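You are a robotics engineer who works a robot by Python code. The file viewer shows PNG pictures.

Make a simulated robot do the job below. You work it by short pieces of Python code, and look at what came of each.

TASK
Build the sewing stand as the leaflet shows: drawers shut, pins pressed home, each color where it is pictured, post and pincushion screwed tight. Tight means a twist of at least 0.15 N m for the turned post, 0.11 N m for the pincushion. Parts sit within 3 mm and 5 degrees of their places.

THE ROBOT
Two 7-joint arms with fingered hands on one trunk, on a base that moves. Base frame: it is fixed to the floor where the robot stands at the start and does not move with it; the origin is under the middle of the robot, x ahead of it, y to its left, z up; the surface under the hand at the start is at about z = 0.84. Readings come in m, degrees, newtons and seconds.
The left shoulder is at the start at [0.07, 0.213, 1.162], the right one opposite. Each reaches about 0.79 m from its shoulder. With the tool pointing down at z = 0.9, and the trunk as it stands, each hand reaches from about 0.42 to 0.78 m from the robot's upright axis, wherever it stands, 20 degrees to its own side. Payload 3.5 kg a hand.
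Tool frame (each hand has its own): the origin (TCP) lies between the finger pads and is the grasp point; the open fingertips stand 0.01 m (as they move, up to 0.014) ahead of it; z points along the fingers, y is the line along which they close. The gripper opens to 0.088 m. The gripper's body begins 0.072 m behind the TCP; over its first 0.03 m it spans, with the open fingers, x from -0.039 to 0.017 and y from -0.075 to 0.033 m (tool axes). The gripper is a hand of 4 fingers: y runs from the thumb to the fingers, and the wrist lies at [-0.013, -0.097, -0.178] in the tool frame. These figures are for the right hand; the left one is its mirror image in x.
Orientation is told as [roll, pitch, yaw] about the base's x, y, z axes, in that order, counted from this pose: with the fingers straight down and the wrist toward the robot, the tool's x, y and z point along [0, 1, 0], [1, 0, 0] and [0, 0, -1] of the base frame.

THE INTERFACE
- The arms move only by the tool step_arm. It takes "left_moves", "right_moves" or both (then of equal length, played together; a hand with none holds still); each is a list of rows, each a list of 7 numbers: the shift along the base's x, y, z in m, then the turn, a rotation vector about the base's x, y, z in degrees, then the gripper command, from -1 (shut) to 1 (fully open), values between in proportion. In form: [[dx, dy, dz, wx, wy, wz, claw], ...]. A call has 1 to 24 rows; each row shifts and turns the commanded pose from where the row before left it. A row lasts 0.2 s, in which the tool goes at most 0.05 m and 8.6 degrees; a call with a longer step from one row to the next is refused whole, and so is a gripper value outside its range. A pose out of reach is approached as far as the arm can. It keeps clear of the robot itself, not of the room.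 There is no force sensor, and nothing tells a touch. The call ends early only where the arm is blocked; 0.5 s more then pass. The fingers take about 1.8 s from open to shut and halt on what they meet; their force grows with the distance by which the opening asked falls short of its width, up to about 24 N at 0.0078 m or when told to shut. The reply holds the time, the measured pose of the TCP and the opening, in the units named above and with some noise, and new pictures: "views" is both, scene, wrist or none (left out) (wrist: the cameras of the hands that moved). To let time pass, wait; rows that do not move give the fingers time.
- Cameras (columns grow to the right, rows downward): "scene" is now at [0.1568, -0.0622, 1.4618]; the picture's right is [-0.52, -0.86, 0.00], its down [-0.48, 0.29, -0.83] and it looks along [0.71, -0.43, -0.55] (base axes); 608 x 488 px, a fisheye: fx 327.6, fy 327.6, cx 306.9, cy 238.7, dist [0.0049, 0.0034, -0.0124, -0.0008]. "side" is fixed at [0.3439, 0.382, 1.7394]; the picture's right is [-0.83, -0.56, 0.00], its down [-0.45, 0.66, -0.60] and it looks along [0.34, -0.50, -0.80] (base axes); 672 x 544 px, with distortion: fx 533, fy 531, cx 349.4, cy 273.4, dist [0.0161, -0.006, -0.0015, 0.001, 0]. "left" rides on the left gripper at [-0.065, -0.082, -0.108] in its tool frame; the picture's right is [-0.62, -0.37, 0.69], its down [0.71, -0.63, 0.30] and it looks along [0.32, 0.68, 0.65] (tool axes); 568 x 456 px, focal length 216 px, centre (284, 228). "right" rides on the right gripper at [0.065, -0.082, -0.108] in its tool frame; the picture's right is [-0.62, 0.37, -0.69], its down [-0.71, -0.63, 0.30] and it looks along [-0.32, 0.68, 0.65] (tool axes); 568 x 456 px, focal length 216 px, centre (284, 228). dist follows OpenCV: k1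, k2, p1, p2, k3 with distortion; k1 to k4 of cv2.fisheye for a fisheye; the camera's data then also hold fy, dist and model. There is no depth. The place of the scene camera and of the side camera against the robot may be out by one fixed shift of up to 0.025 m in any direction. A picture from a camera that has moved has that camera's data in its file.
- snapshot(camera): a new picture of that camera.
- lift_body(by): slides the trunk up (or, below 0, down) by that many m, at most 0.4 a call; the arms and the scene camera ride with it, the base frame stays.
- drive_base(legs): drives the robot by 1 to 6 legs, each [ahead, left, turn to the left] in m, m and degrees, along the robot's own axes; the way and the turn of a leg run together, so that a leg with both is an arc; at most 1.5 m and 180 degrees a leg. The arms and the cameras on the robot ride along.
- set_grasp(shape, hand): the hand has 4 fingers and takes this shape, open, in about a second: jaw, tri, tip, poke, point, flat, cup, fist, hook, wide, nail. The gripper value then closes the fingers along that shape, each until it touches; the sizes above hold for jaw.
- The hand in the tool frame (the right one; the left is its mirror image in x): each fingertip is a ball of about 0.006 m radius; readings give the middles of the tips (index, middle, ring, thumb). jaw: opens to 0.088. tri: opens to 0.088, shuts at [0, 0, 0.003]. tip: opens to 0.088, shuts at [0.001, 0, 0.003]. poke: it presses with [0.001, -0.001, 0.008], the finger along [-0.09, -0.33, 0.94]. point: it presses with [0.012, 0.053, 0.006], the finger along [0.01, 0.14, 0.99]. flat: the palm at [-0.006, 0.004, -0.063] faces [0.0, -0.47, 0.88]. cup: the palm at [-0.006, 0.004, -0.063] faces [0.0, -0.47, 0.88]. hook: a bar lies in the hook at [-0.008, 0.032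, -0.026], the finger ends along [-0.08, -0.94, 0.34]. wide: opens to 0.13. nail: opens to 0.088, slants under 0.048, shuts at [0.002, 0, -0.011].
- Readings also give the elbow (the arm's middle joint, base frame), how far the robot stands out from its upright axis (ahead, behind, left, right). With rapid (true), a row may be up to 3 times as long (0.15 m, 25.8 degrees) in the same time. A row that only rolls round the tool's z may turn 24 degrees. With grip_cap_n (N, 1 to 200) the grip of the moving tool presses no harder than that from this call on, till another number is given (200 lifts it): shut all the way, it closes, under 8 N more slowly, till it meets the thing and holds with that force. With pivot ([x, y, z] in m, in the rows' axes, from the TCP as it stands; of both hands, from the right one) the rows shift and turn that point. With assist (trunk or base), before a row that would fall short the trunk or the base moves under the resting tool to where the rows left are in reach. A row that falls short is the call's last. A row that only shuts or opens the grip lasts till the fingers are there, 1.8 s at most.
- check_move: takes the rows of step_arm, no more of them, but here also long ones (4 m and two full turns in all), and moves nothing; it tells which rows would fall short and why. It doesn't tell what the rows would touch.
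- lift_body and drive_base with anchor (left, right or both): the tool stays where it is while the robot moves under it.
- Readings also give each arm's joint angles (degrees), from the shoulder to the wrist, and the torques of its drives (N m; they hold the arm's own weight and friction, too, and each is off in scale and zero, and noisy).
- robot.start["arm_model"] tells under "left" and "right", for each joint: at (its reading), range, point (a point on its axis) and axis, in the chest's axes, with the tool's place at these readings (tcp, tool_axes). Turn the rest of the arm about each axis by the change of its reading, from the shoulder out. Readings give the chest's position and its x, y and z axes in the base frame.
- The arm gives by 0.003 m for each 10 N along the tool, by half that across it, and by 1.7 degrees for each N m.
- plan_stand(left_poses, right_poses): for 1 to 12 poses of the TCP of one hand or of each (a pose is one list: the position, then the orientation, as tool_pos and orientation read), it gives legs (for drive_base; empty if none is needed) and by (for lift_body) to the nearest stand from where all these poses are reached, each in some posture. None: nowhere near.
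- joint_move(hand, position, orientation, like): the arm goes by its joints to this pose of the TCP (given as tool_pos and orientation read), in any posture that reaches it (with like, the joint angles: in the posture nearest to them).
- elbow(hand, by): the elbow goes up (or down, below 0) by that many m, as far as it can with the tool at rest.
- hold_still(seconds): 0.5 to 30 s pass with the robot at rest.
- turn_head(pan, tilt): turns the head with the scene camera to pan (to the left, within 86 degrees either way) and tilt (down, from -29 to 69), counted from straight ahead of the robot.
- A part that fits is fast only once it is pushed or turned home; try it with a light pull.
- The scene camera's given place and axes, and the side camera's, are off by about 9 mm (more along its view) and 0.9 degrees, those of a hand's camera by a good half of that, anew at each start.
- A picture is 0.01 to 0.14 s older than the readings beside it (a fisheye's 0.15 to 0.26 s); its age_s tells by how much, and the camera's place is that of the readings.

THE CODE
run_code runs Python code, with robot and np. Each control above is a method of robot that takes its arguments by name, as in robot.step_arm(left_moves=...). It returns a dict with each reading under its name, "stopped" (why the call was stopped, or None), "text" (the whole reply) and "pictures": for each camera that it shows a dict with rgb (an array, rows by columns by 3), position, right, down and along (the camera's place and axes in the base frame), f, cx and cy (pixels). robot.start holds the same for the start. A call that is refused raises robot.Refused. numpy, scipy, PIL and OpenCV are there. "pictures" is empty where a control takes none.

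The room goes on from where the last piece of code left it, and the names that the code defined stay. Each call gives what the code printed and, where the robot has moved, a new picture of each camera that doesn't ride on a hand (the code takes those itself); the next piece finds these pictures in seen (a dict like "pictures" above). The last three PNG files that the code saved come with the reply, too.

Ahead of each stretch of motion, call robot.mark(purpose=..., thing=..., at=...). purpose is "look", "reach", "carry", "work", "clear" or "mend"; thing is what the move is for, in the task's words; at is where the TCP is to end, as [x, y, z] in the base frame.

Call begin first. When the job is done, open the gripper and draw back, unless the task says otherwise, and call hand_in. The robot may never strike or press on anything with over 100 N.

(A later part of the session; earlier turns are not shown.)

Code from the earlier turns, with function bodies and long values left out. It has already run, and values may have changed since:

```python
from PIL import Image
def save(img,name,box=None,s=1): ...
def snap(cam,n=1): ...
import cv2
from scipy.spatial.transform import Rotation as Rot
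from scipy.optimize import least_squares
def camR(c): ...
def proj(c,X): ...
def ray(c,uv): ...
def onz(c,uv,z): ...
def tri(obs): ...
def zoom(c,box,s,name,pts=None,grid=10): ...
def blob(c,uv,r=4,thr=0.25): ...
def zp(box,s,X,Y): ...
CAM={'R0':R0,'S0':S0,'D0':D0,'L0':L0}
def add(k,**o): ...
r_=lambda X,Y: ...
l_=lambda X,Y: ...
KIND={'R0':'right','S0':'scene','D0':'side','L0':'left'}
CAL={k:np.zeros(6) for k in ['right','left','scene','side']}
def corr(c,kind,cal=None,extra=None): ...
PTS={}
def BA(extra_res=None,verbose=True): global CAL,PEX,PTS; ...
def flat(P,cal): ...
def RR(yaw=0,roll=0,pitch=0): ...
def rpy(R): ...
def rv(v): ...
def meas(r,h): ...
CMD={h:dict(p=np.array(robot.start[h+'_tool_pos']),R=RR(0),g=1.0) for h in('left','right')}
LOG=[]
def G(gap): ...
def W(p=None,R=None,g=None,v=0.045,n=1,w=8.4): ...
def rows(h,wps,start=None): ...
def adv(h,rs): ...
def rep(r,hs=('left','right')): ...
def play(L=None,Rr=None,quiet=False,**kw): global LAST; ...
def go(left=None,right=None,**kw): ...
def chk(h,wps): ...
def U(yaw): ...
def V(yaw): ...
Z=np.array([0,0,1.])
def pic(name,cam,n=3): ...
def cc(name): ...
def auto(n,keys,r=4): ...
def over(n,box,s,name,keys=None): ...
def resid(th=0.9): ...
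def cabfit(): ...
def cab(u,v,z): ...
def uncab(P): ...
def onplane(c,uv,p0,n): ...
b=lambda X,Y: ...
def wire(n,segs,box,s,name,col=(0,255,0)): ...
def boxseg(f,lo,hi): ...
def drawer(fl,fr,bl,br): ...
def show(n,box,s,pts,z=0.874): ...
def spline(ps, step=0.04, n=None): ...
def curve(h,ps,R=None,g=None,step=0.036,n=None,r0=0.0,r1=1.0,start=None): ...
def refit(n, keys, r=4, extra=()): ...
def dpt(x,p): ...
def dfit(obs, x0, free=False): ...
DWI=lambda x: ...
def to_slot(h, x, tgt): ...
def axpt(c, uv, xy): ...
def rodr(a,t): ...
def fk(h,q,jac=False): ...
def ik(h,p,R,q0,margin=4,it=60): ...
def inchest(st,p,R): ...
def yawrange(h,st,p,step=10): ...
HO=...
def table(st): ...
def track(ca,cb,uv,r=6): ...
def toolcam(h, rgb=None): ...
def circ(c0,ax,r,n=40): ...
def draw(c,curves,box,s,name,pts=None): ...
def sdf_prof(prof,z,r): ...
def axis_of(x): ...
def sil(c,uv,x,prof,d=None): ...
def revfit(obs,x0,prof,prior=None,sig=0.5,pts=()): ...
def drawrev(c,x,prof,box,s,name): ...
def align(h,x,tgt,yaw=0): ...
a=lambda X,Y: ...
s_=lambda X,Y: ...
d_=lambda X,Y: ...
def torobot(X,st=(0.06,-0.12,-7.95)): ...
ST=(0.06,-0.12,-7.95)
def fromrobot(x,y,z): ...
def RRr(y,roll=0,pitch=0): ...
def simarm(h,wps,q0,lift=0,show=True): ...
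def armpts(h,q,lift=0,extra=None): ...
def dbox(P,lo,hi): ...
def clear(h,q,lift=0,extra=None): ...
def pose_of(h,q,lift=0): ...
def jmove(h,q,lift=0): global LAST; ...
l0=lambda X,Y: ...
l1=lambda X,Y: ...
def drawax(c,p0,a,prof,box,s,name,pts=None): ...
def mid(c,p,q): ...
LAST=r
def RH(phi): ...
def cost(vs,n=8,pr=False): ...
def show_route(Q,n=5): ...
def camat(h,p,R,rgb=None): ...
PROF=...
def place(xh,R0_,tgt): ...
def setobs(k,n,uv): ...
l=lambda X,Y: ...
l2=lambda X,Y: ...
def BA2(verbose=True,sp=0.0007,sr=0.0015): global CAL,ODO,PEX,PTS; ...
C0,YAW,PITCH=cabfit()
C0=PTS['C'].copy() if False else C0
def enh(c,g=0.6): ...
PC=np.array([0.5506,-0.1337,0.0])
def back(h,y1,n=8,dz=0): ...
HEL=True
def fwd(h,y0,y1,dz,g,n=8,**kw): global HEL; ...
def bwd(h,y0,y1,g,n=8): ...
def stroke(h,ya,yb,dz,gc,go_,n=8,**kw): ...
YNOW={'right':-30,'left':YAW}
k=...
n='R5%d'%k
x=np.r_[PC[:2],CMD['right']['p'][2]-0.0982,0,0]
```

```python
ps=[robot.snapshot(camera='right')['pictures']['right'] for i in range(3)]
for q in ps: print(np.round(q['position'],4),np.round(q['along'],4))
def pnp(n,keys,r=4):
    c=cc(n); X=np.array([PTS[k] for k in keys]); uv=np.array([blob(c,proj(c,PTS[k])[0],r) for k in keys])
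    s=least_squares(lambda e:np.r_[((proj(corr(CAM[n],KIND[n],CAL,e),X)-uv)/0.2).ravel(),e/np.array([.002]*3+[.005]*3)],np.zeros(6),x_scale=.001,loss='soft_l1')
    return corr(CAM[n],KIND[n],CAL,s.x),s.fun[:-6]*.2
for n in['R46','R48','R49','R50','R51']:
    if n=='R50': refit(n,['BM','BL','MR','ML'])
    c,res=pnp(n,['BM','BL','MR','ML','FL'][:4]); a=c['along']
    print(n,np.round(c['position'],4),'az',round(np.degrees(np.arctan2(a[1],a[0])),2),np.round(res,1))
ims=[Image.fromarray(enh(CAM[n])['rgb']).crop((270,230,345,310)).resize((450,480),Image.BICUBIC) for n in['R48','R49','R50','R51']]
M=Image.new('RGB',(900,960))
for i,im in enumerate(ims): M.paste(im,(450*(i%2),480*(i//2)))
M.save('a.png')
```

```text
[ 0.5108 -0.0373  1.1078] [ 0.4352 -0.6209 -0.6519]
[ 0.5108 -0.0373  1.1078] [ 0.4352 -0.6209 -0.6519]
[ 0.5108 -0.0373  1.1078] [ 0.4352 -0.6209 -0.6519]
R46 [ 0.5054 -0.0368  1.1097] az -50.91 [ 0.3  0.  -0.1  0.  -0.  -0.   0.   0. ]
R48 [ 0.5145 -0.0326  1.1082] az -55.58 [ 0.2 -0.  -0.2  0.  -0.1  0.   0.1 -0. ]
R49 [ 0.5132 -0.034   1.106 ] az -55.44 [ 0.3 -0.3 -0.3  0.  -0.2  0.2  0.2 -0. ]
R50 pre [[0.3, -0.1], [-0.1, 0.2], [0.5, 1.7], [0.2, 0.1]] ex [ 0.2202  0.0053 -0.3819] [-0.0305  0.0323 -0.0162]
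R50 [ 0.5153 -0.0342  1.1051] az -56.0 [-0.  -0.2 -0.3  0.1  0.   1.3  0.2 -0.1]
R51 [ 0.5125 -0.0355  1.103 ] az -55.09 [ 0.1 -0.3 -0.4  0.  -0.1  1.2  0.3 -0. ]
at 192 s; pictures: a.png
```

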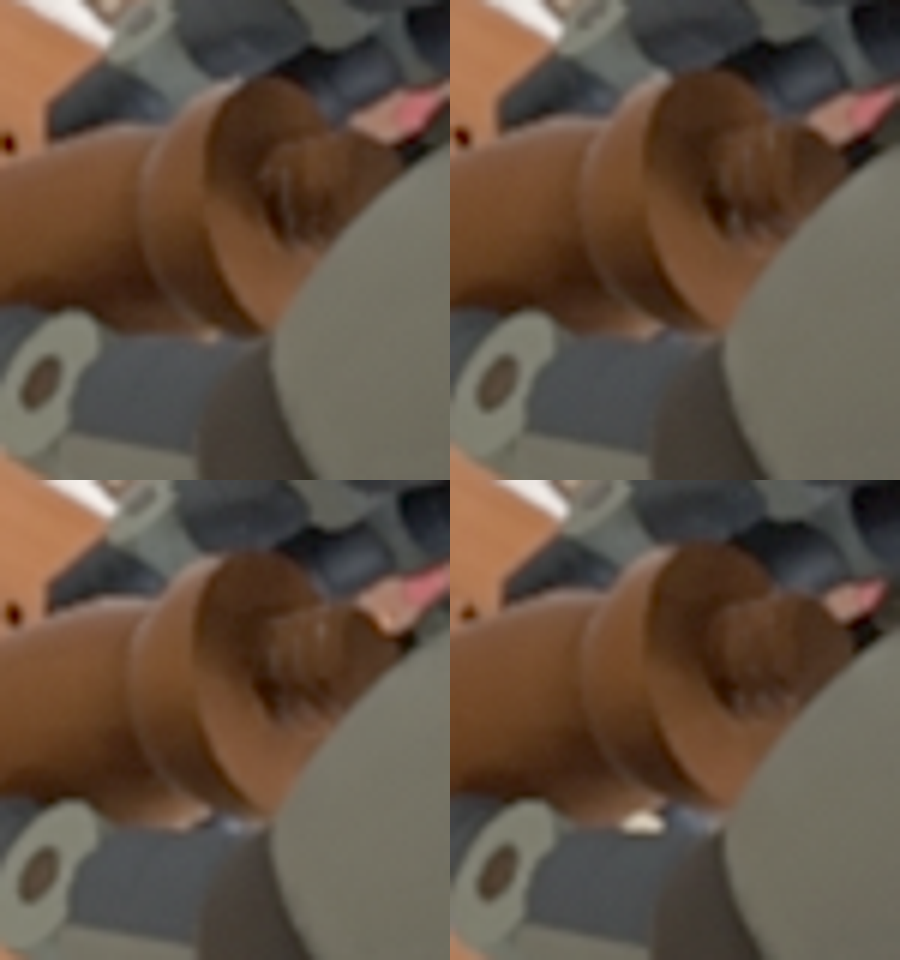

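```python
robot.mark(purpose='work',thing='turned post',at=[float(v) for v in CMD['right']['p']])
p0=CMD['right']['p'].copy()
go(right=bwd('right',-30,90,G(0.038),5))
pic('R52a','right',2)
r=go(right=[W(g=G(0.015))]+[W(p0-0.0006*(i+1)/8*Z,RR(90-15*(i+1)),w=24) for i in range(8)],grip_cap_n=18); YNOW['right']=-30
print(r['right_fingertips'])
pic('R52','right',2); refit('R52',['BM','BL','ML'])
for n in['R49','R51','R52']:
    c,res=pnp(n,['BM','BL','ML']); a=c['along']
    print(n,np.round(c['position'],4),'az',round(np.degrees(np.arctan2(a[1],a[0])),2),np.round(res,1))
def sheet(ns,box,s,name='a.png',cols=2,g=0.6):
    ims=[Image.fromarray(enh(CAM[n],g)['rgb']).crop(box) for n in ns]; w,h=int(ims[0].width*s),int(ims[0].height*s)
    M=Image.new('RGB',(w*cols,h*((len(ns)+cols-1)//cols)))
    for i,im in enumerate(ims): M.paste(im.resize((w,h),Image.BICUBIC),(w*(i%cols),h*(i//cols)))
    M.save(name)
sheet(['R50','R51','R52a','R52'],(250,225,345,320),5)
```

```text
right t 194.6 pos [ 0.55   -0.1337  0.9983] rpy [-0.1, 0.0, 90.2] err mm [-0.6 -0.  -0.7] deg [ 0.  -0.1  0.2] gap 0.0379 q [122.2, 9.1, 48.7, 85.2, 10.1, -40.4, -84.2] tau [13.32, 1.48, 4.76, -2.94, -0.93, -0.12, -0.03]
right t 197.5 pos [ 0.5487 -0.1339  0.9977] rpy [0.0, -0.1, -30.2] err mm [-1.9 -0.2 -0.7] deg [-0.1 -0.1 -0.2] gap 0.0186 q [129.9, -17.1, 61.0, 88.6, 72.5, -8.7, 32.5] tau [10.17, 5.51, 1.71, -3.14, 0.95, 0.18, 0.06]
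[[0.0062, 0.0164, 0.0027], [-0.0095, 0.0147, 0.0027], [-0.0236, 0.0108, 0.0014], [0.0008, -0.0169, 0.0023]]
R52 pre [[-0.3, 0.5], [-1.2, 0.7], [-0.9, 1.2]] ex [-0.2545  0.5223 -0.4359] [-0.021  -0.0535 -0.0722]
R49 [ 0.5136 -0.0334  1.1062] az -55.46 [ 0.2 -0.  -0.2  0.1  0.  -0.1]
R51 [ 0.5129 -0.0351  1.1029] az -55.04 [ 0.1  0.1 -0.2  0.   0.  -0.1]
R52 [ 0.5142 -0.0329  1.1013] az -55.66 [ 0.1  0.  -0.2  0.   0.  -0. ]
at 198 s; pictures: scene, side, a.png
```

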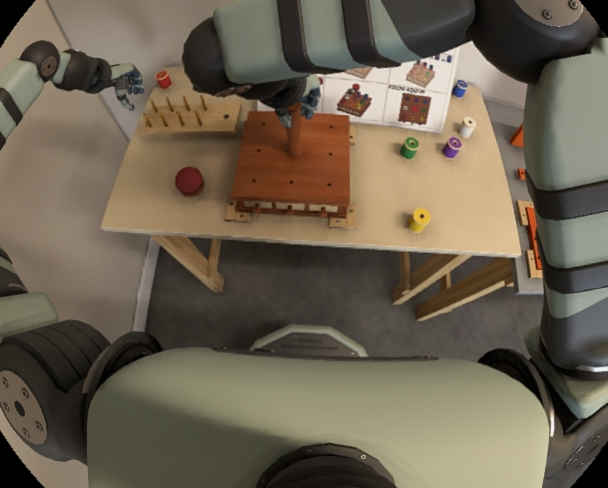

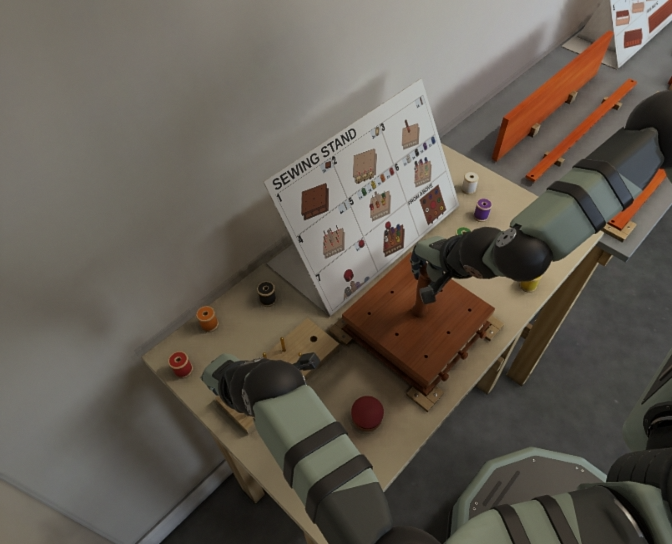

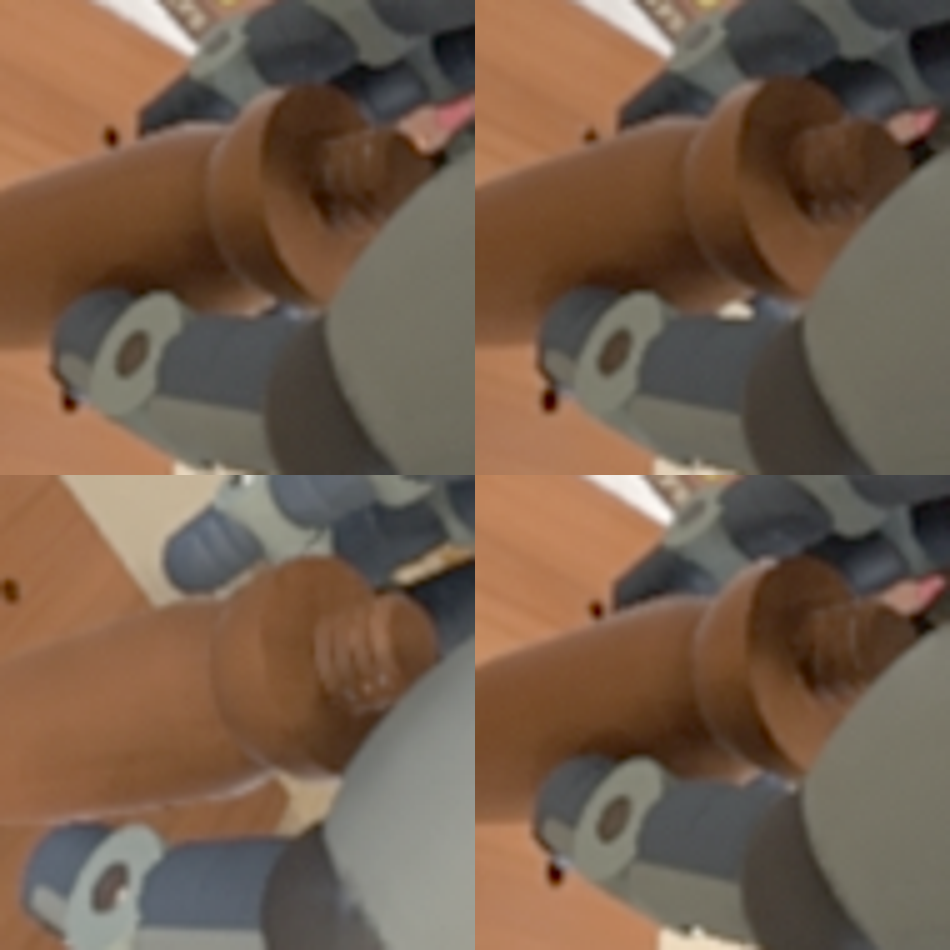

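```python
pic('R53','right',12); pic('S53','scene',8); pic('D53','side',8)
def lc(c,sig=4,k=5):
    c=dict(c); a=c['rgb'].astype(np.float32); b=cv2.GaussianBlur(a,(0,0),sig); c['rgb']=np.clip(128+k*128*(a.sum(2)/(b.sum(2)+10)-1),0,255).astype(np.uint8)[...,None].repeat(3,2); return c
refit('R52a',['FL','BL','ML'])
x=np.r_[PC[:2],0.9002,0,0]
drawrev(enh(cc('R52a')),x,PROF,(190,225,350,315),6,'a.png')
zoom(lc(CAM['R53']),(190,225,350,315),6,'b.png'); zoom(lc(CAM['R52a']),(190,225,350,315),6,'c.png')
```

```text
R52a pre [[1.1, -0.5], [-3.6, 4.1], [0.7, -0.4]] ex [ 0.442  -0.1644  0.0133] [-0.0034  0.0595  0.1667]
at 198 s; pictures: a.png, b.png, c.png
```

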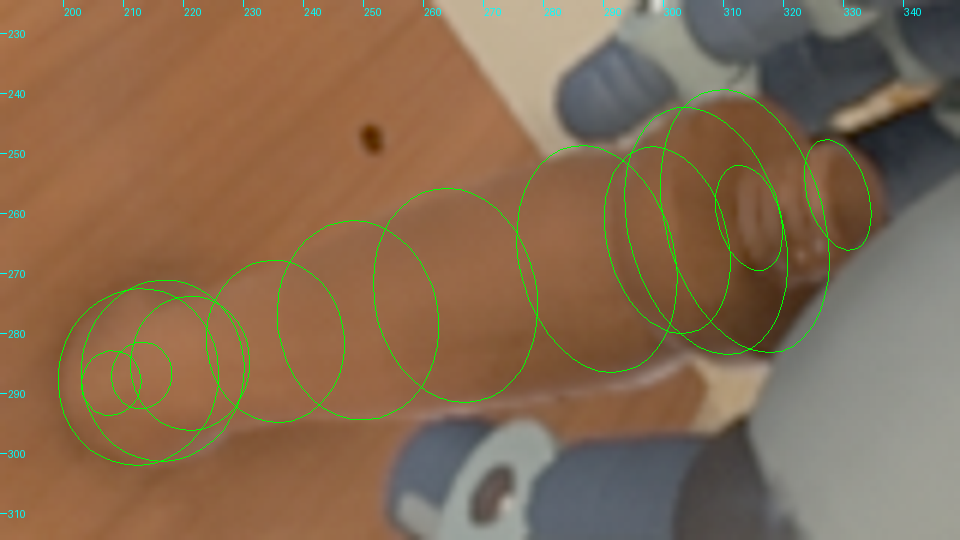

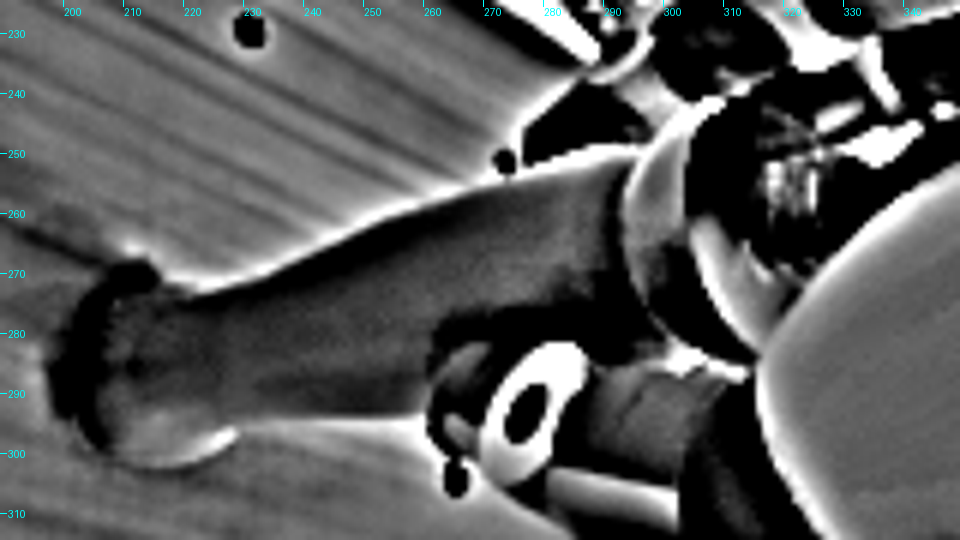

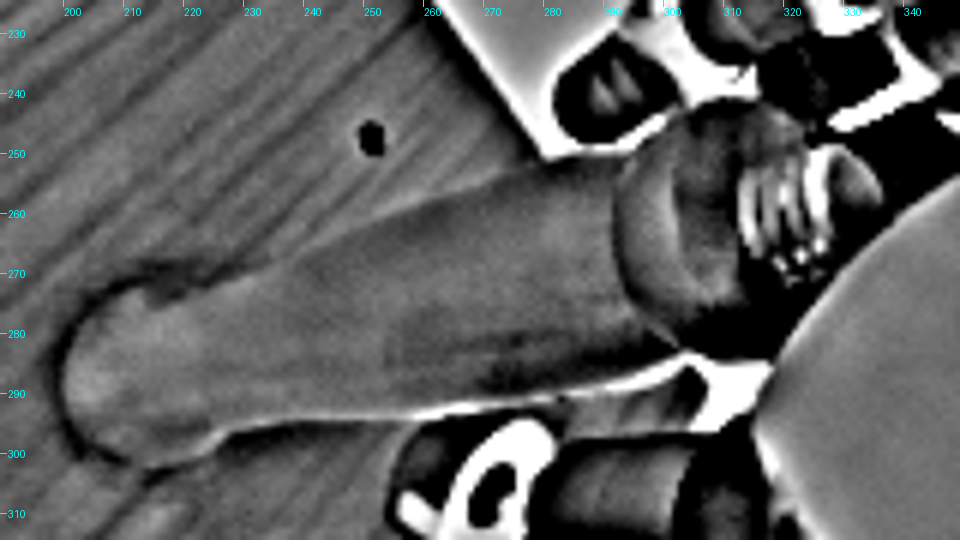

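```python
robot.mark(purpose='work',thing='turned post',at=[float(v) for v in CMD['right']['p']])
p0=CMD['right']['p'].copy()
go(right=bwd('right',-30,90,G(0.038),5))
pic('R54a','right',4)
r=go(right=[W(g=G(0.015))]+[W(p0-0.0005*(i+1)/8*Z,RR(90-15*(i+1)),w=24) for i in range(8)],grip_cap_n=18); YNOW['right']=-30
print(r['right_fingertips'])
pic('R54','right',4); refit('R54',['BM','BL','ML'])
for n in['R52','R54']:
    c,res=pnp(n,['BM','BL','ML']); a=c['along']
    print(n,np.round(c['position'],4),'az',round(np.degrees(np.arctan2(a[1],a[0])),2),np.round(res,1))
sheet(['R52a','R52','R54a','R54'],(250,225,345,320),5)
```

```text
right t 200.2 pos [ 0.549  -0.1343  0.9977] rpy [-0.1, -0.1, 90.0] err mm [-1.6 -0.6 -0.7] deg [ 0.1 -0.1 -0. ] gap 0.0375 q [122.4, 9.0, 48.3, 85.2, 9.6, -40.4, -83.8] tau [14.08, 0.99, 4.33, -3.4, -0.83, -0.1, -0.01]
right t 203.1 pos [ 0.5519 -0.1305  0.9971] rpy [0.0, 0.1, -30.1] err mm [ 1.3  3.2 -0.8] deg [ 0.1  0.1 -0.1] gap 0.0199 q [129.7, -17.2, 61.0, 88.1, 72.3, -8.8, 32.2] tau [10.98, 6.23, 1.47, -3.3, 1.96, 0.04, 0.08]
[[0.0052, 0.0149, 0.0034], [-0.0093, 0.0155, 0.003], [-0.023, 0.0109, -0.0005], [0.0018, -0.0159, 0.0018]]
R54 pre [[0.6, 0.4], [0.3, 0.6], [0.8, 0.4]] ex [0.2389 0.2644 0.1857] [-0.0286  0.0428 -0.0364]
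R52 [ 0.5142 -0.0329  1.1013] az -55.66 [ 0.1  0.  -0.2  0.   0.  -0. ]
R54 [ 0.5157 -0.0313  1.1014] az -55.7 [ 0.1  0.  -0.2  0.1  0.  -0.1]
at 203 s; pictures: scene, side, a.png
```

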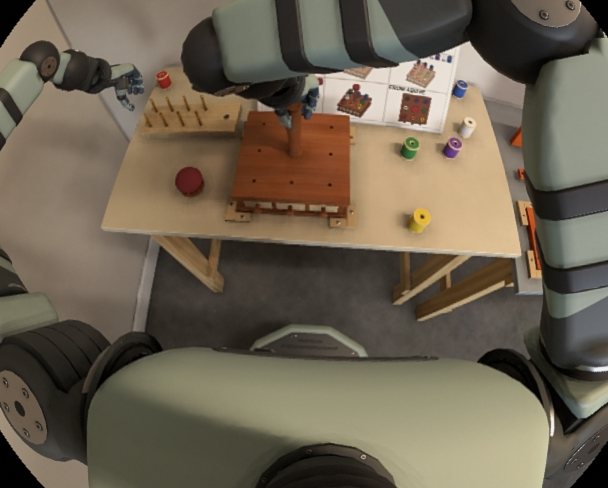

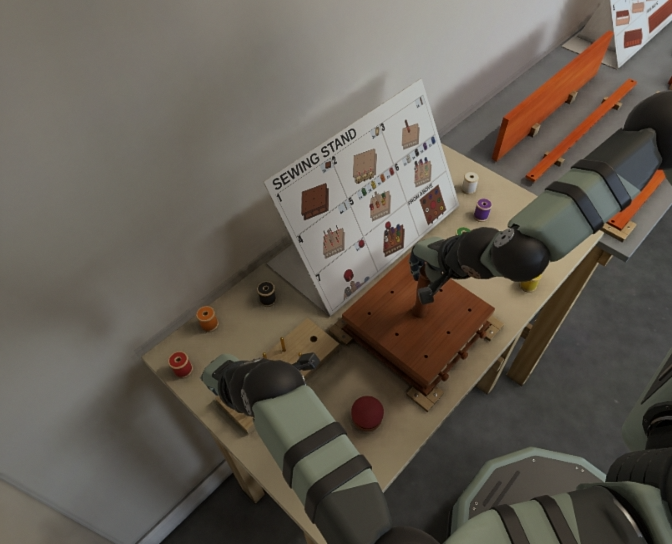

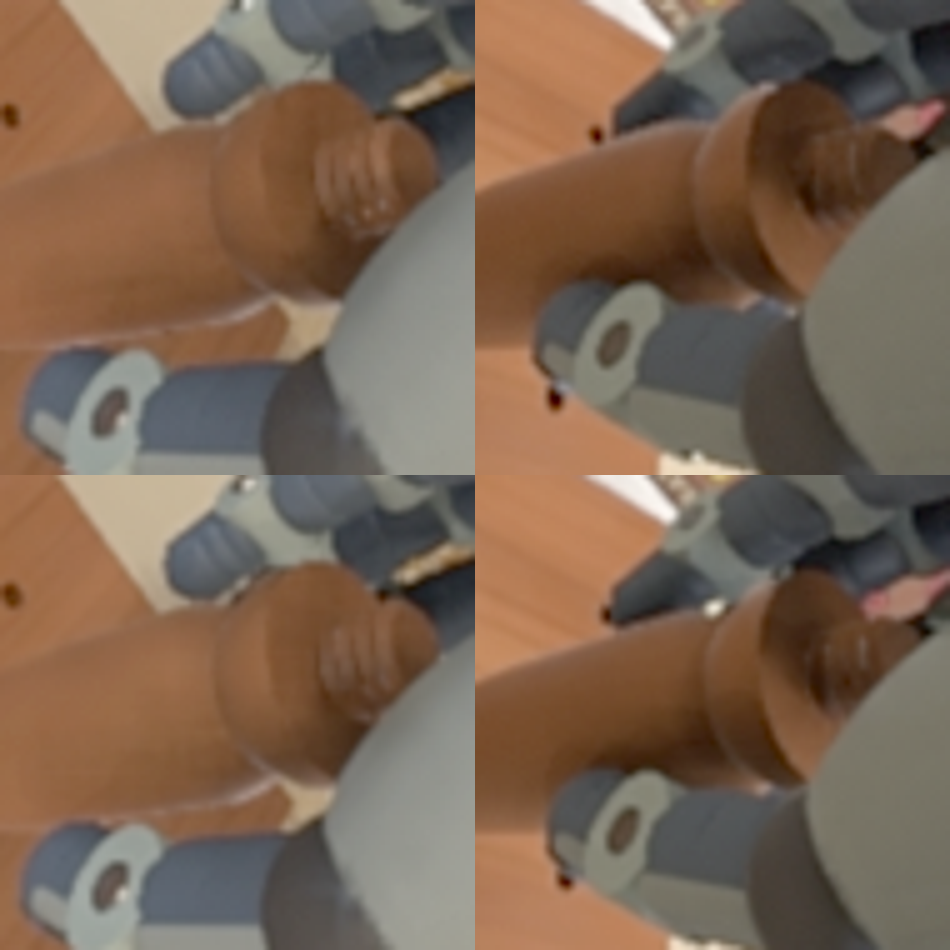

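```python
def Jb(h,q):
    x,Rt,J,P=fk(h,q,True); Rb=Rot.from_euler('z',ST[2],degrees=True).as_matrix(); return np.vstack([Rb@J[:3],Rb@J[3:]])
rs=[(r['time'],np.array(r['right_joint angles']),np.array(r['right_joint torques']),r['right_orientation'],r['right_tool_pos']) for r,c in LOG if r['time']>159 and abs(r['right_orientation'][2]+30)<2]
base=np.mean([t for tt,q,t,o,p in rs[:4]],0); print(len(rs),base)
J=Jb('right',rs[-1][1]); print(np.round(J.T,3))
sg=np.array([.5,.5,.4,.4,.1,.1,.04])
for tt,q,t,o,p in rs:
    A=Jb('right',q).T[:,[0,1,2,5]]/sg[:,None]; b=(t-base)/sg
    w=np.linalg.lstsq(A,b,rcond=None)[0]; print(tt,'F',np.round(w[:3],1),'Mz',round(w[3],3),'sd',np.round(np.sqrt(np.diag(np.linalg.inv(A.T@A))),2),'res',np.round(A@w-b,1),t)
```

```text
7 [10.7125  5.0675  2.7    -3.3875  0.335   0.185   0.03  ]
[[ 0.159 -0.022  0.415 -0.138 -0.99  -0.   ]
 [ 0.175 -0.243  0.172  0.635 -0.089 -0.768]
 [-0.159  0.398  0.074  0.767  0.191  0.612]
 [-0.254 -0.07  -0.196 -0.6    0.551  0.58 ]
 [ 0.002 -0.261  0.066 -0.759 -0.164 -0.63 ]
 [ 0.18   0.019  0.088 -0.057 -0.947  0.317]
 [ 0.024  0.021  0.008  0.525 -0.299 -0.797]]
166.9 F [-0.6 -1.4 -0.9] Mz 0.014 sd [0.77 0.4  1.09 0.05] res [ 0.1 -1.2 -0.3 -0.8  0.1 -0.1 -0.1] [10.21  5.7   2.3  -2.59  0.62 -0.02 -0.03]
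173.0 F [ 1.6 -0.8 -0.5] Mz -0.015 sd [0.76 0.4  1.09 0.05] res [-0.1  0.7  0.1  0.1 -0.1 -0.1 -0. ] [10.83  5.13  2.05 -3.69  0.54  0.42  0.06]
179.3 F [ 0.4  0.4 -1. ] Mz 0.011 sd [0.77 0.4  1.09 0.05] res [ 0.6  0.2 -0.4  0.5 -0.2 -0.   0.1] [10.06  4.75  2.9  -3.54  0.17  0.19  0.03]
185.6 F [-1.4  1.8  2.4] Mz -0.01 sd [0.77 0.4  1.09 0.05] res [-0.6  0.3  0.7  0.2  0.2  0.3  0. ] [11.75  4.69  3.55 -3.73  0.01  0.15  0.06]
191.9 F [ 0.6  0.3 -0.2] Mz -0.037 sd [0.78 0.4  1.1  0.05] res [ 0.4  0.7 -0.5 -0.2 -0.4 -0.3 -0.1] [10.5   4.73  2.89 -3.47  0.3   0.3   0.08]
197.5 F [ 0.8 -2.4 -1.2] Mz -0.085 sd [0.77 0.4  1.1  0.05] res [ 0.4  0.2 -0.5 -0.2 -0.3 -0.3 -0. ] [10.17  5.51  1.71 -3.14  0.95  0.18  0.06]
203.1 F [-1.3 -4.9  2.3] Mz -0.206 sd [0.77 0.4  1.1  0.05] res [ 1.1  0.7 -1.2  0.1 -0.6 -0.5 -0. ] [10.98  6.23  1.47 -3.3   1.96  0.04  0.08]
at 203 s; pictures: none, as the robot has not moved
```

```python
robot.mark(purpose='work',thing='turned post',at=[float(v) for v in CMD['right']['p']])
go(right=bwd('right',-30,15,G(0.038),2))
pic('R55a','right',4)
r=go(right=[W(g=G(0.012))]+[W(R=RR(15-7.5*(i+1))) for i in range(6)],grip_cap_n=200); YNOW['right']=-30
print(r['right_fingertips'])
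pic('R55','right',4)
def twist(h,r,base):
    q=np.array(r[h+'_joint angles']); t=np.array(r[h+'_joint torques'])
    A=Jb(h,q).T[:,[0,1,2,5]]/sg[:,None]; b=(t-base)/sg
    w=np.linalg.lstsq(A,b,rcond=None)[0]; print('F',np.round(w[:3],1),'Mz',round(w[3],3),'sd',np.round(np.sqrt(np.diag(np.linalg.inv(A.T@A))),2),'res',np.round(A@w-b,1)); return w
twist('right',r,base)
sheet(['R54a','R54','R55a','R55'],(250,225,345,320),5)
```

```text
right t 205.2 pos [ 0.5508 -0.1348  0.9986] rpy [-0.6, -0.5, 14.7] err mm [ 0.2 -1.1  0.7] deg [-0.5 -0.6 -0.3] gap 0.0377 q [130.1, 2.0, 58.7, 104.9, 45.7, 5.6, -9.0] tau [11.04, 2.35, 4.38, -3.4, -0.32, 0.23, 0.03]
right t 207.7 pos [ 0.5481 -0.137   0.9954] rpy [-0.2, -0.2, -30.1] err mm [-2.5 -3.3 -2.5] deg [-0.3 -0.1 -0.1] gap 0.0176 q [129.2, -16.8, 61.5, 88.8, 73.3, -8.0, 32.3] tau [10.93, 4.21, 4.33, -4.4, -1.0, 0.93, 0.41]
[[0.0046, 0.0165, 0.0032], [-0.0104, 0.0112, 0.0019], [-0.0231, 0.0098, -0.0001], [-0.0041, -0.0133, 0.0006]]
F [ 3.9  5.6 -0.5] Mz -0.215 sd [0.77 0.4  1.1  0.05] res [ 0.1  0.5 -0.4 -1.  -0.3 -0.5 -0.1]
at 208 s; pictures: scene, side, a.png
```

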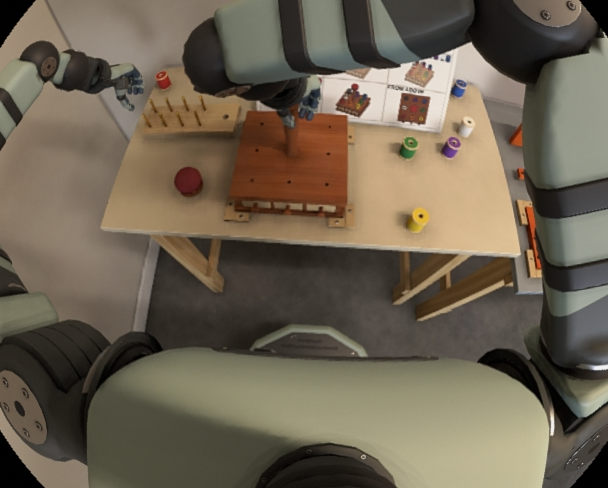

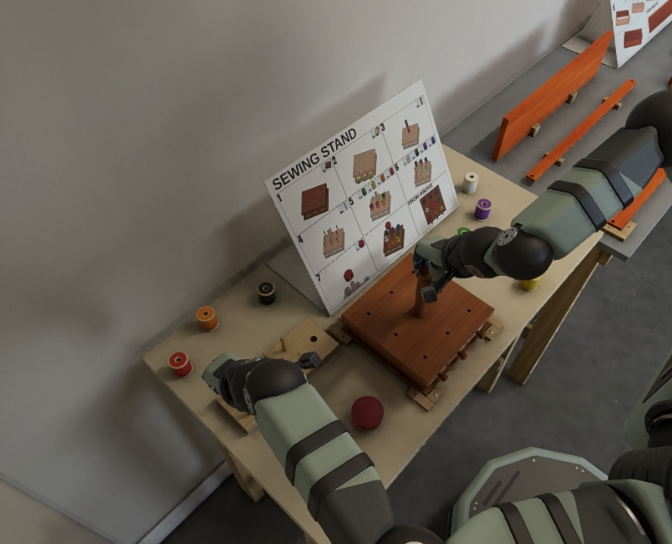

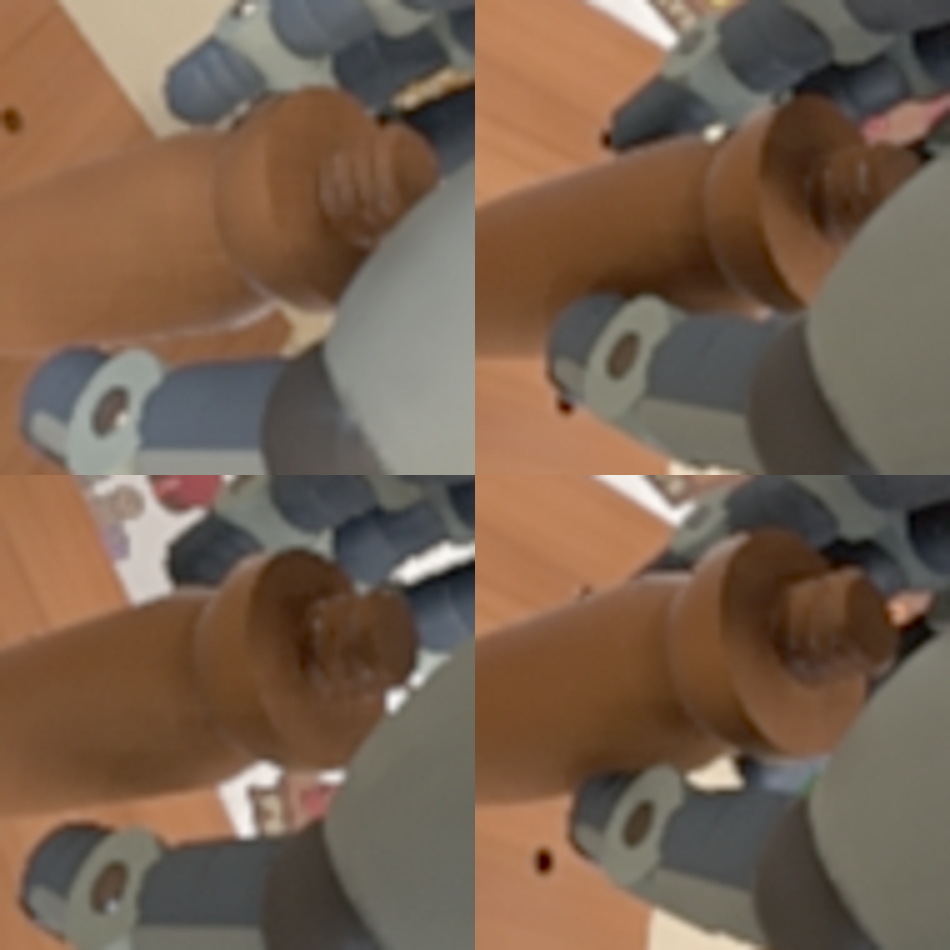

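```python
for yaw in(45,60,75,90):
    for z in(0.935,0.96):
        c=camat('right',np.r_[PTS['green'][:2],z],RR(yaw))
        print(yaw,z,np.round(c['position'],3),{k:np.round(proj(c,PTS[k])[0]).astype(int).tolist() for k in HO},'top',np.round(proj(c,C0+0.135*Z)[0]))
print(yawrange('right',(0.06,-0.12,-7.95,0),PTS['green']+0.05*Z,5))
```

```text
45 0.935 [ 0.472 -0.383  1.038] {'FL': [130, -76], 'FM': [114, -38], 'FR': [93, 12], 'ML': [203, -6], 'MR': [193, 78], 'BL': [253, 41], 'BM': [254, 76], 'BR': [255, 119]} top [ 303. -185.]
45 0.96 [ 0.472 -0.383  1.063] {'FL': [124, -44], 'FM': [109, -6], 'FR': [89, 44], 'ML': [193, 16], 'MR': [182, 98], 'BL': [242, 57], 'BM': [242, 92], 'BR': [241, 133]} top [ 273. -124.]
60 0.935 [ 0.478 -0.41   1.038] {'FL': [217, -5], 'FM': [199, 15], 'FR': [174, 42], 'ML': [261, 46], 'MR': [238, 100], 'BL': [295, 86], 'BM': [290, 111], 'BR': [284, 143]} top [356. -68.]
60 0.96 [ 0.478 -0.41   1.063] {'FL': [207, 16], 'FM': [189, 37], 'FR': [164, 65], 'ML': [250, 61], 'MR': [225, 116], 'BL': [283, 97], 'BM': [277, 122], 'BR': [270, 154]} top [328. -32.]
75 0.935 [ 0.491 -0.434  1.038] {'FL': [272, 50], 'FM': [254, 59], 'FR': [229, 73], 'ML': [301, 91], 'MR': [272, 125], 'BL': [326, 126], 'BM': [318, 144], 'BR': [307, 168]} top [390.  10.]
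75 0.96 [ 0.491 -0.434  1.063] {'FL': [261, 64], 'FM': [243, 75], 'FR': [217, 90], 'ML': [289, 102], 'MR': [259, 138], 'BL': [314, 135], 'BM': [305, 153], 'BR': [293, 177]} top [365.  33.]
90 0.935 [ 0.509 -0.454  1.038] {'FL': [310, 95], 'FM': [293, 99], 'FR': [269, 104], 'ML': [331, 131], 'MR': [299, 152], 'BL': [349, 165], 'BM': [339, 178], 'BR': [326, 195]} top [416.  69.]
90 0.96 [ 0.509 -0.454  1.063] {'FL': [299, 105], 'FM': [281, 110], 'FR': [257, 117], 'ML': [319, 140], 'MR': [285, 162], 'BL': [337, 171], 'BM': [326, 185], 'BR': [311, 202]} top [393.  86.]
[-110, 235]
at 208 s; pictures: none, as the robot has not moved
```

```python
pw=np.r_[PTS['green'][:2],0.94]
robot.mark(purpose='clear',thing='turned post',at=[float(v) for v in pw])
p0=CMD['right']['p'].copy()
st=dict(p=p0+0.03*Z,R=CMD['right']['R'],g=G(0.05))
wr=[W(g=G(0.05)),W(p0+0.03*Z)]+curve('right',[p0+[0,-0.002,0.062],p0+[0.005,-0.07,0.072],[0.57,-0.32,1.02],pw],RR(70),step=0.034,r0=0.05,start=st)
print(len(wr))
go(right=wr)
robot.mark(purpose='reach',thing='pin',at=[float(v) for v in PTS['tf0']-0.004*Z])
r=robot.set_grasp(shape='tip',hand='left'); LAST=r; CMD['left']['g']=1.0; print(r['left_fingertips'],r['left_finger_gap'],r['left_tool_pos'])
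pic('L56','left',4); pic('R56','right',4); pic('S56','scene',4); pic('D56','side',4)
over('L56',(250,80,568,340),3,'a.png',[k for k in PTS if k[:2] in('tb','tf','ub','uf')]+['black','orange','red'])
over('R56',(170,0,400,200),4,'b.png',list(HO))
```

```text
15
right t 212.5 pos [ 0.5726 -0.374   0.9394] rpy [-0.1, -0.4, 70.3] err mm [-4.1 -1.3 -0.6] deg [ 0.3 -0.2  0.3] gap 0.0496 q [120.1, 36.1, 35.3, 86.4, 13.4, -39.1, -98.2] tau [13.83, -2.7, 5.13, -2.35, -0.79, -0.09, 0.1]
[[0.0, 0.0462, 0.0026], [0.0079, -0.0024, -0.0369], [0.0212, -0.0056, -0.044], [-0.0001, -0.0501, 0.0011]] 0.084 [0.6948, 0.1877, 0.9576]
at 213 s; pictures: scene, side, a.png, b.png
```

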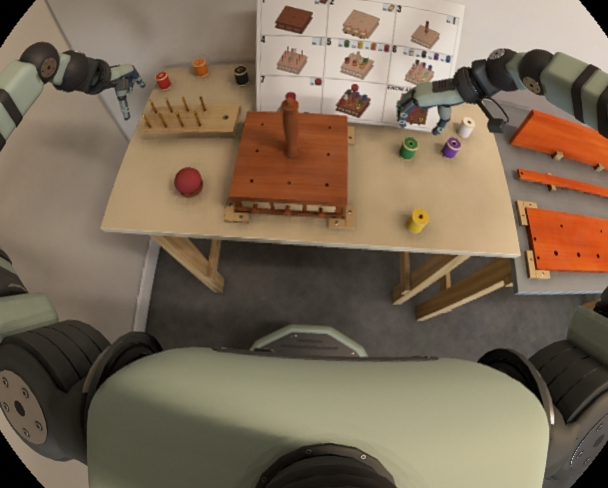

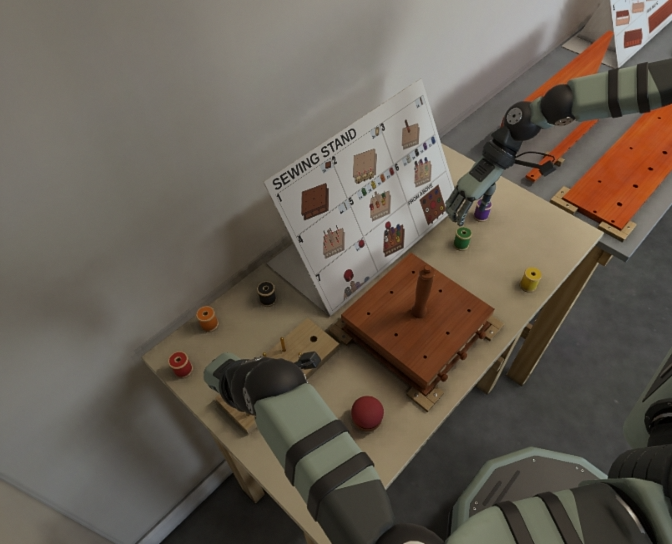

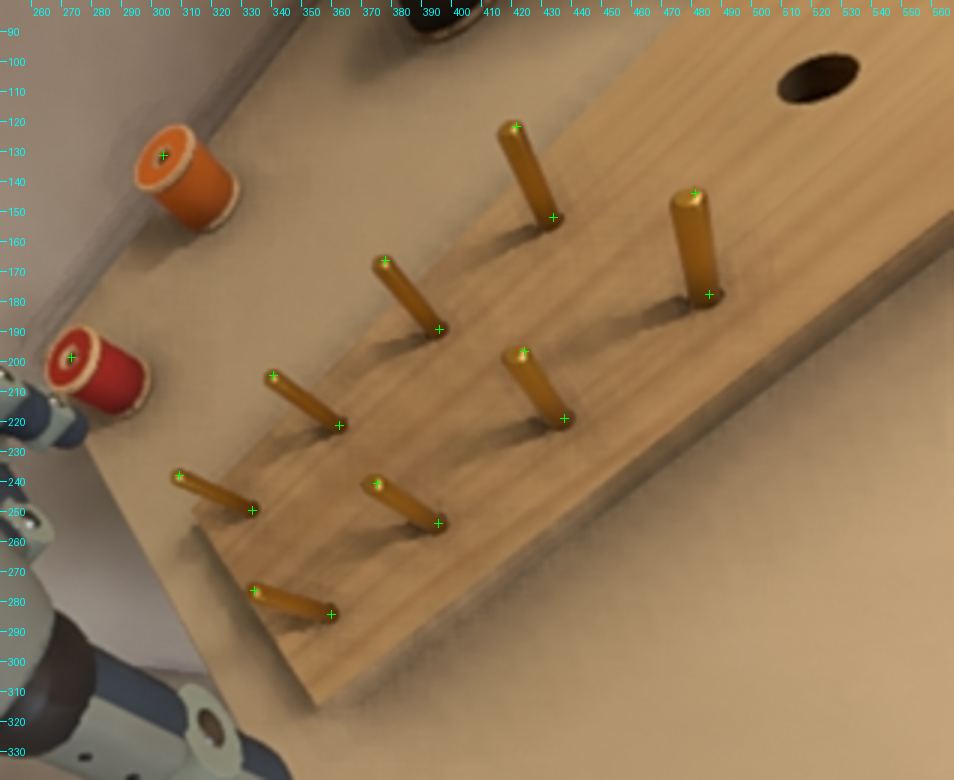

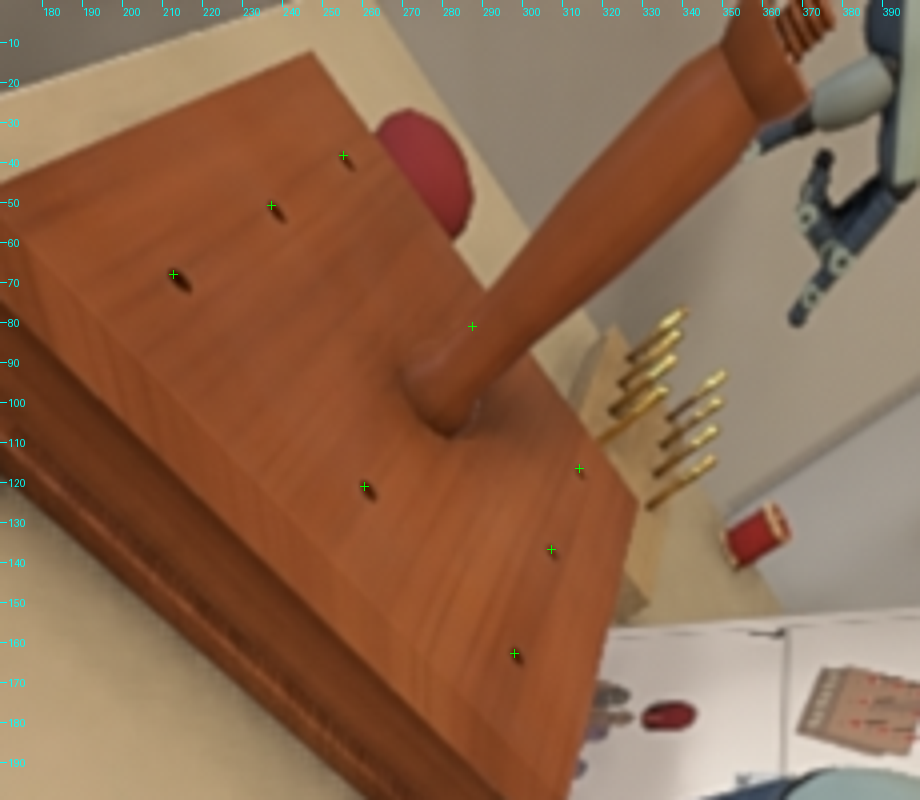

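```python
RY=RR(YAW)
pk=PTS['tf0'].copy(); pk[2]=0.923; pk+=0.0005*RY[:,0]
wl=[W(CMD['left']['p']+(pk-CMD['left']['p'])*f,g=G(0.022)) for f in(0.1,0.3,0.55,0.8,0.95,1)]
go(left=wl,grip_cap_n=10)
print(LAST['left_fingertips'])
pic('L57','left',4)
tc=toolcam('left',CAM['L57']['rgb'])
zoom(tc,(250,210,380,320),7,'a.png',proj(tc,[[-0.0005,0,0.923-0.9075],[-0.0005,0,0.923-0.862],[0,0.017,0.003],[0,-0.017,0.003]]))
```

```text
left t 215.1 pos [0.6949 0.1876 0.9234] rpy [-0.1, 0.0, -8.1] err mm [-1.9 -0.5  0.4] deg [-0.1  0.   0.3] gap 0.0218 q [105.6, 61.9, 65.6, 83.8, 45.6, 5.5, -68.3] tau [11.41, -1.75, 7.78, 0.25, -0.85, 0.04, -0.05]
[[0.0005, 0.0146, 0.0036], [0.0075, -0.0026, -0.0396], [0.0223, -0.0061, -0.0455], [0.0002, -0.0179, 0.002]]
at 215 s; pictures: scene, side, a.png
```

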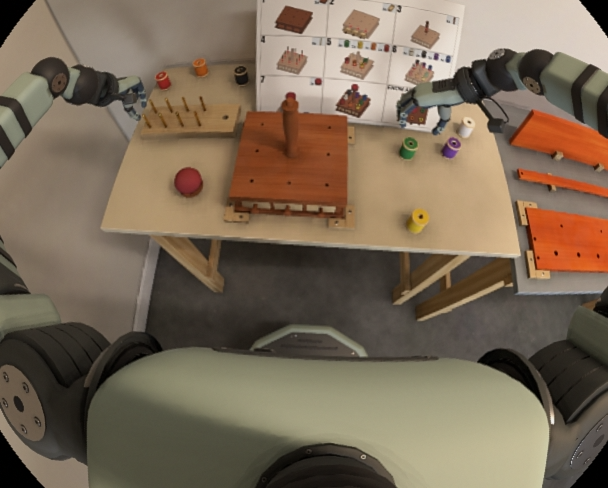

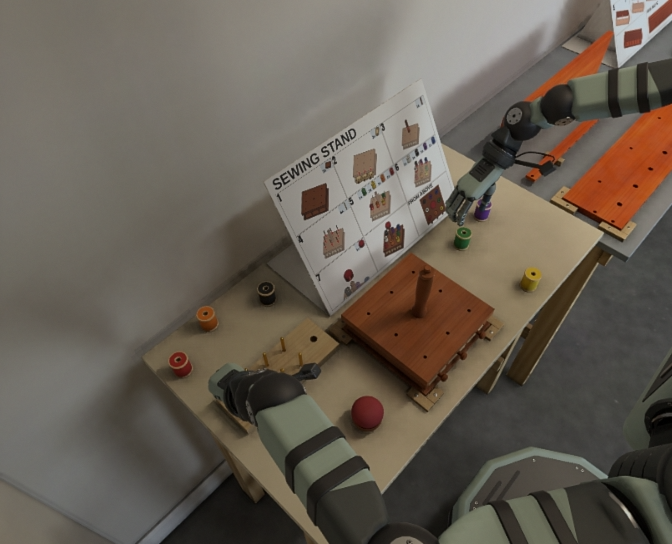

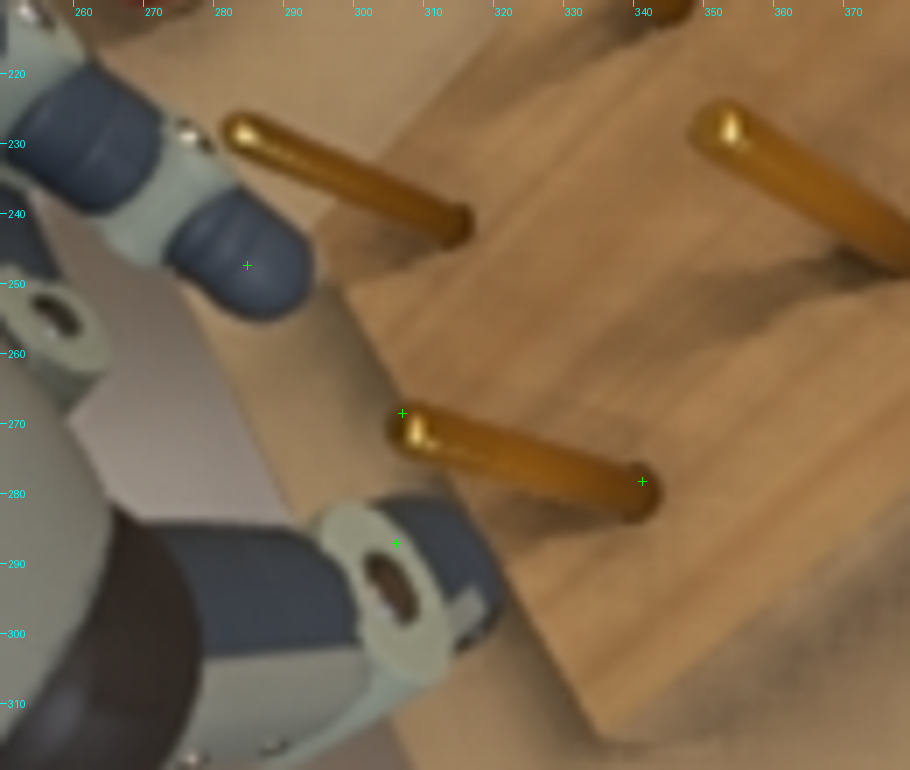

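```python
pg=pk.copy(); pg[2]=0.902
go(left=[W(pg+0.007*Z),W(pg),W(g=-1)],grip_cap_n=10)
print(LAST['left_fingertips'])
pic('L58','left',3)
robot.mark(purpose='carry',thing='pin',at=[float(v) for v in PTS['BR']+0.05*Z])
go(left=[W(pg+0.006*Z),W(pg+0.016*Z),W(pg+0.036*Z),W(pg+0.066*Z)])
print(LAST['left_fingertips'])
pic('L59','left',4); pic('R59','right',4); pic('S59','scene',4)
sheet(['L58','L59'],(260,220,380,320),4,g=0.9)
zoom(cc('R59'),(310,40,390,130),9,'b.png')
```

```text
left t 217.2 pos [0.6977 0.1859 0.9017] rpy [-0.1, -0.1, -8.1] err mm [ 0.9 -2.2 -0.3] deg [-0.1 -0.1  0.3] gap 0.0021 q [103.0, 61.5, 64.5, 83.1, 42.1, 6.1, -68.5] tau [11.28, -1.62, 7.7, 0.29, -0.91, 0.03, -0.06]
[[-0.001, 0.0042, 0.003], [0.0082, -0.0029, -0.0405], [0.0215, -0.0053, -0.048], [-0.0005, -0.0088, 0.0022]]
left t 218.5 pos [0.6978 0.1865 0.9703] rpy [-0.1, -0.1, -8.1] err mm [ 1.  -1.6  2.3] deg [-0.1 -0.1  0.3] gap 0.0 q [110.3, 61.6, 68.9, 83.0, 53.2, 3.6, -68.4] tau [11.03, -3.19, 7.82, -0.23, -0.83, -0.03, -0.06]
[[-0.0028, -0.0006, 0.0034], [0.0076, -0.0023, -0.049], [0.0212, -0.0034, -0.0537], [0.0016, -0.0048, 0.0012]]
at 219 s; pictures: scene, side, a.png, b.png
```

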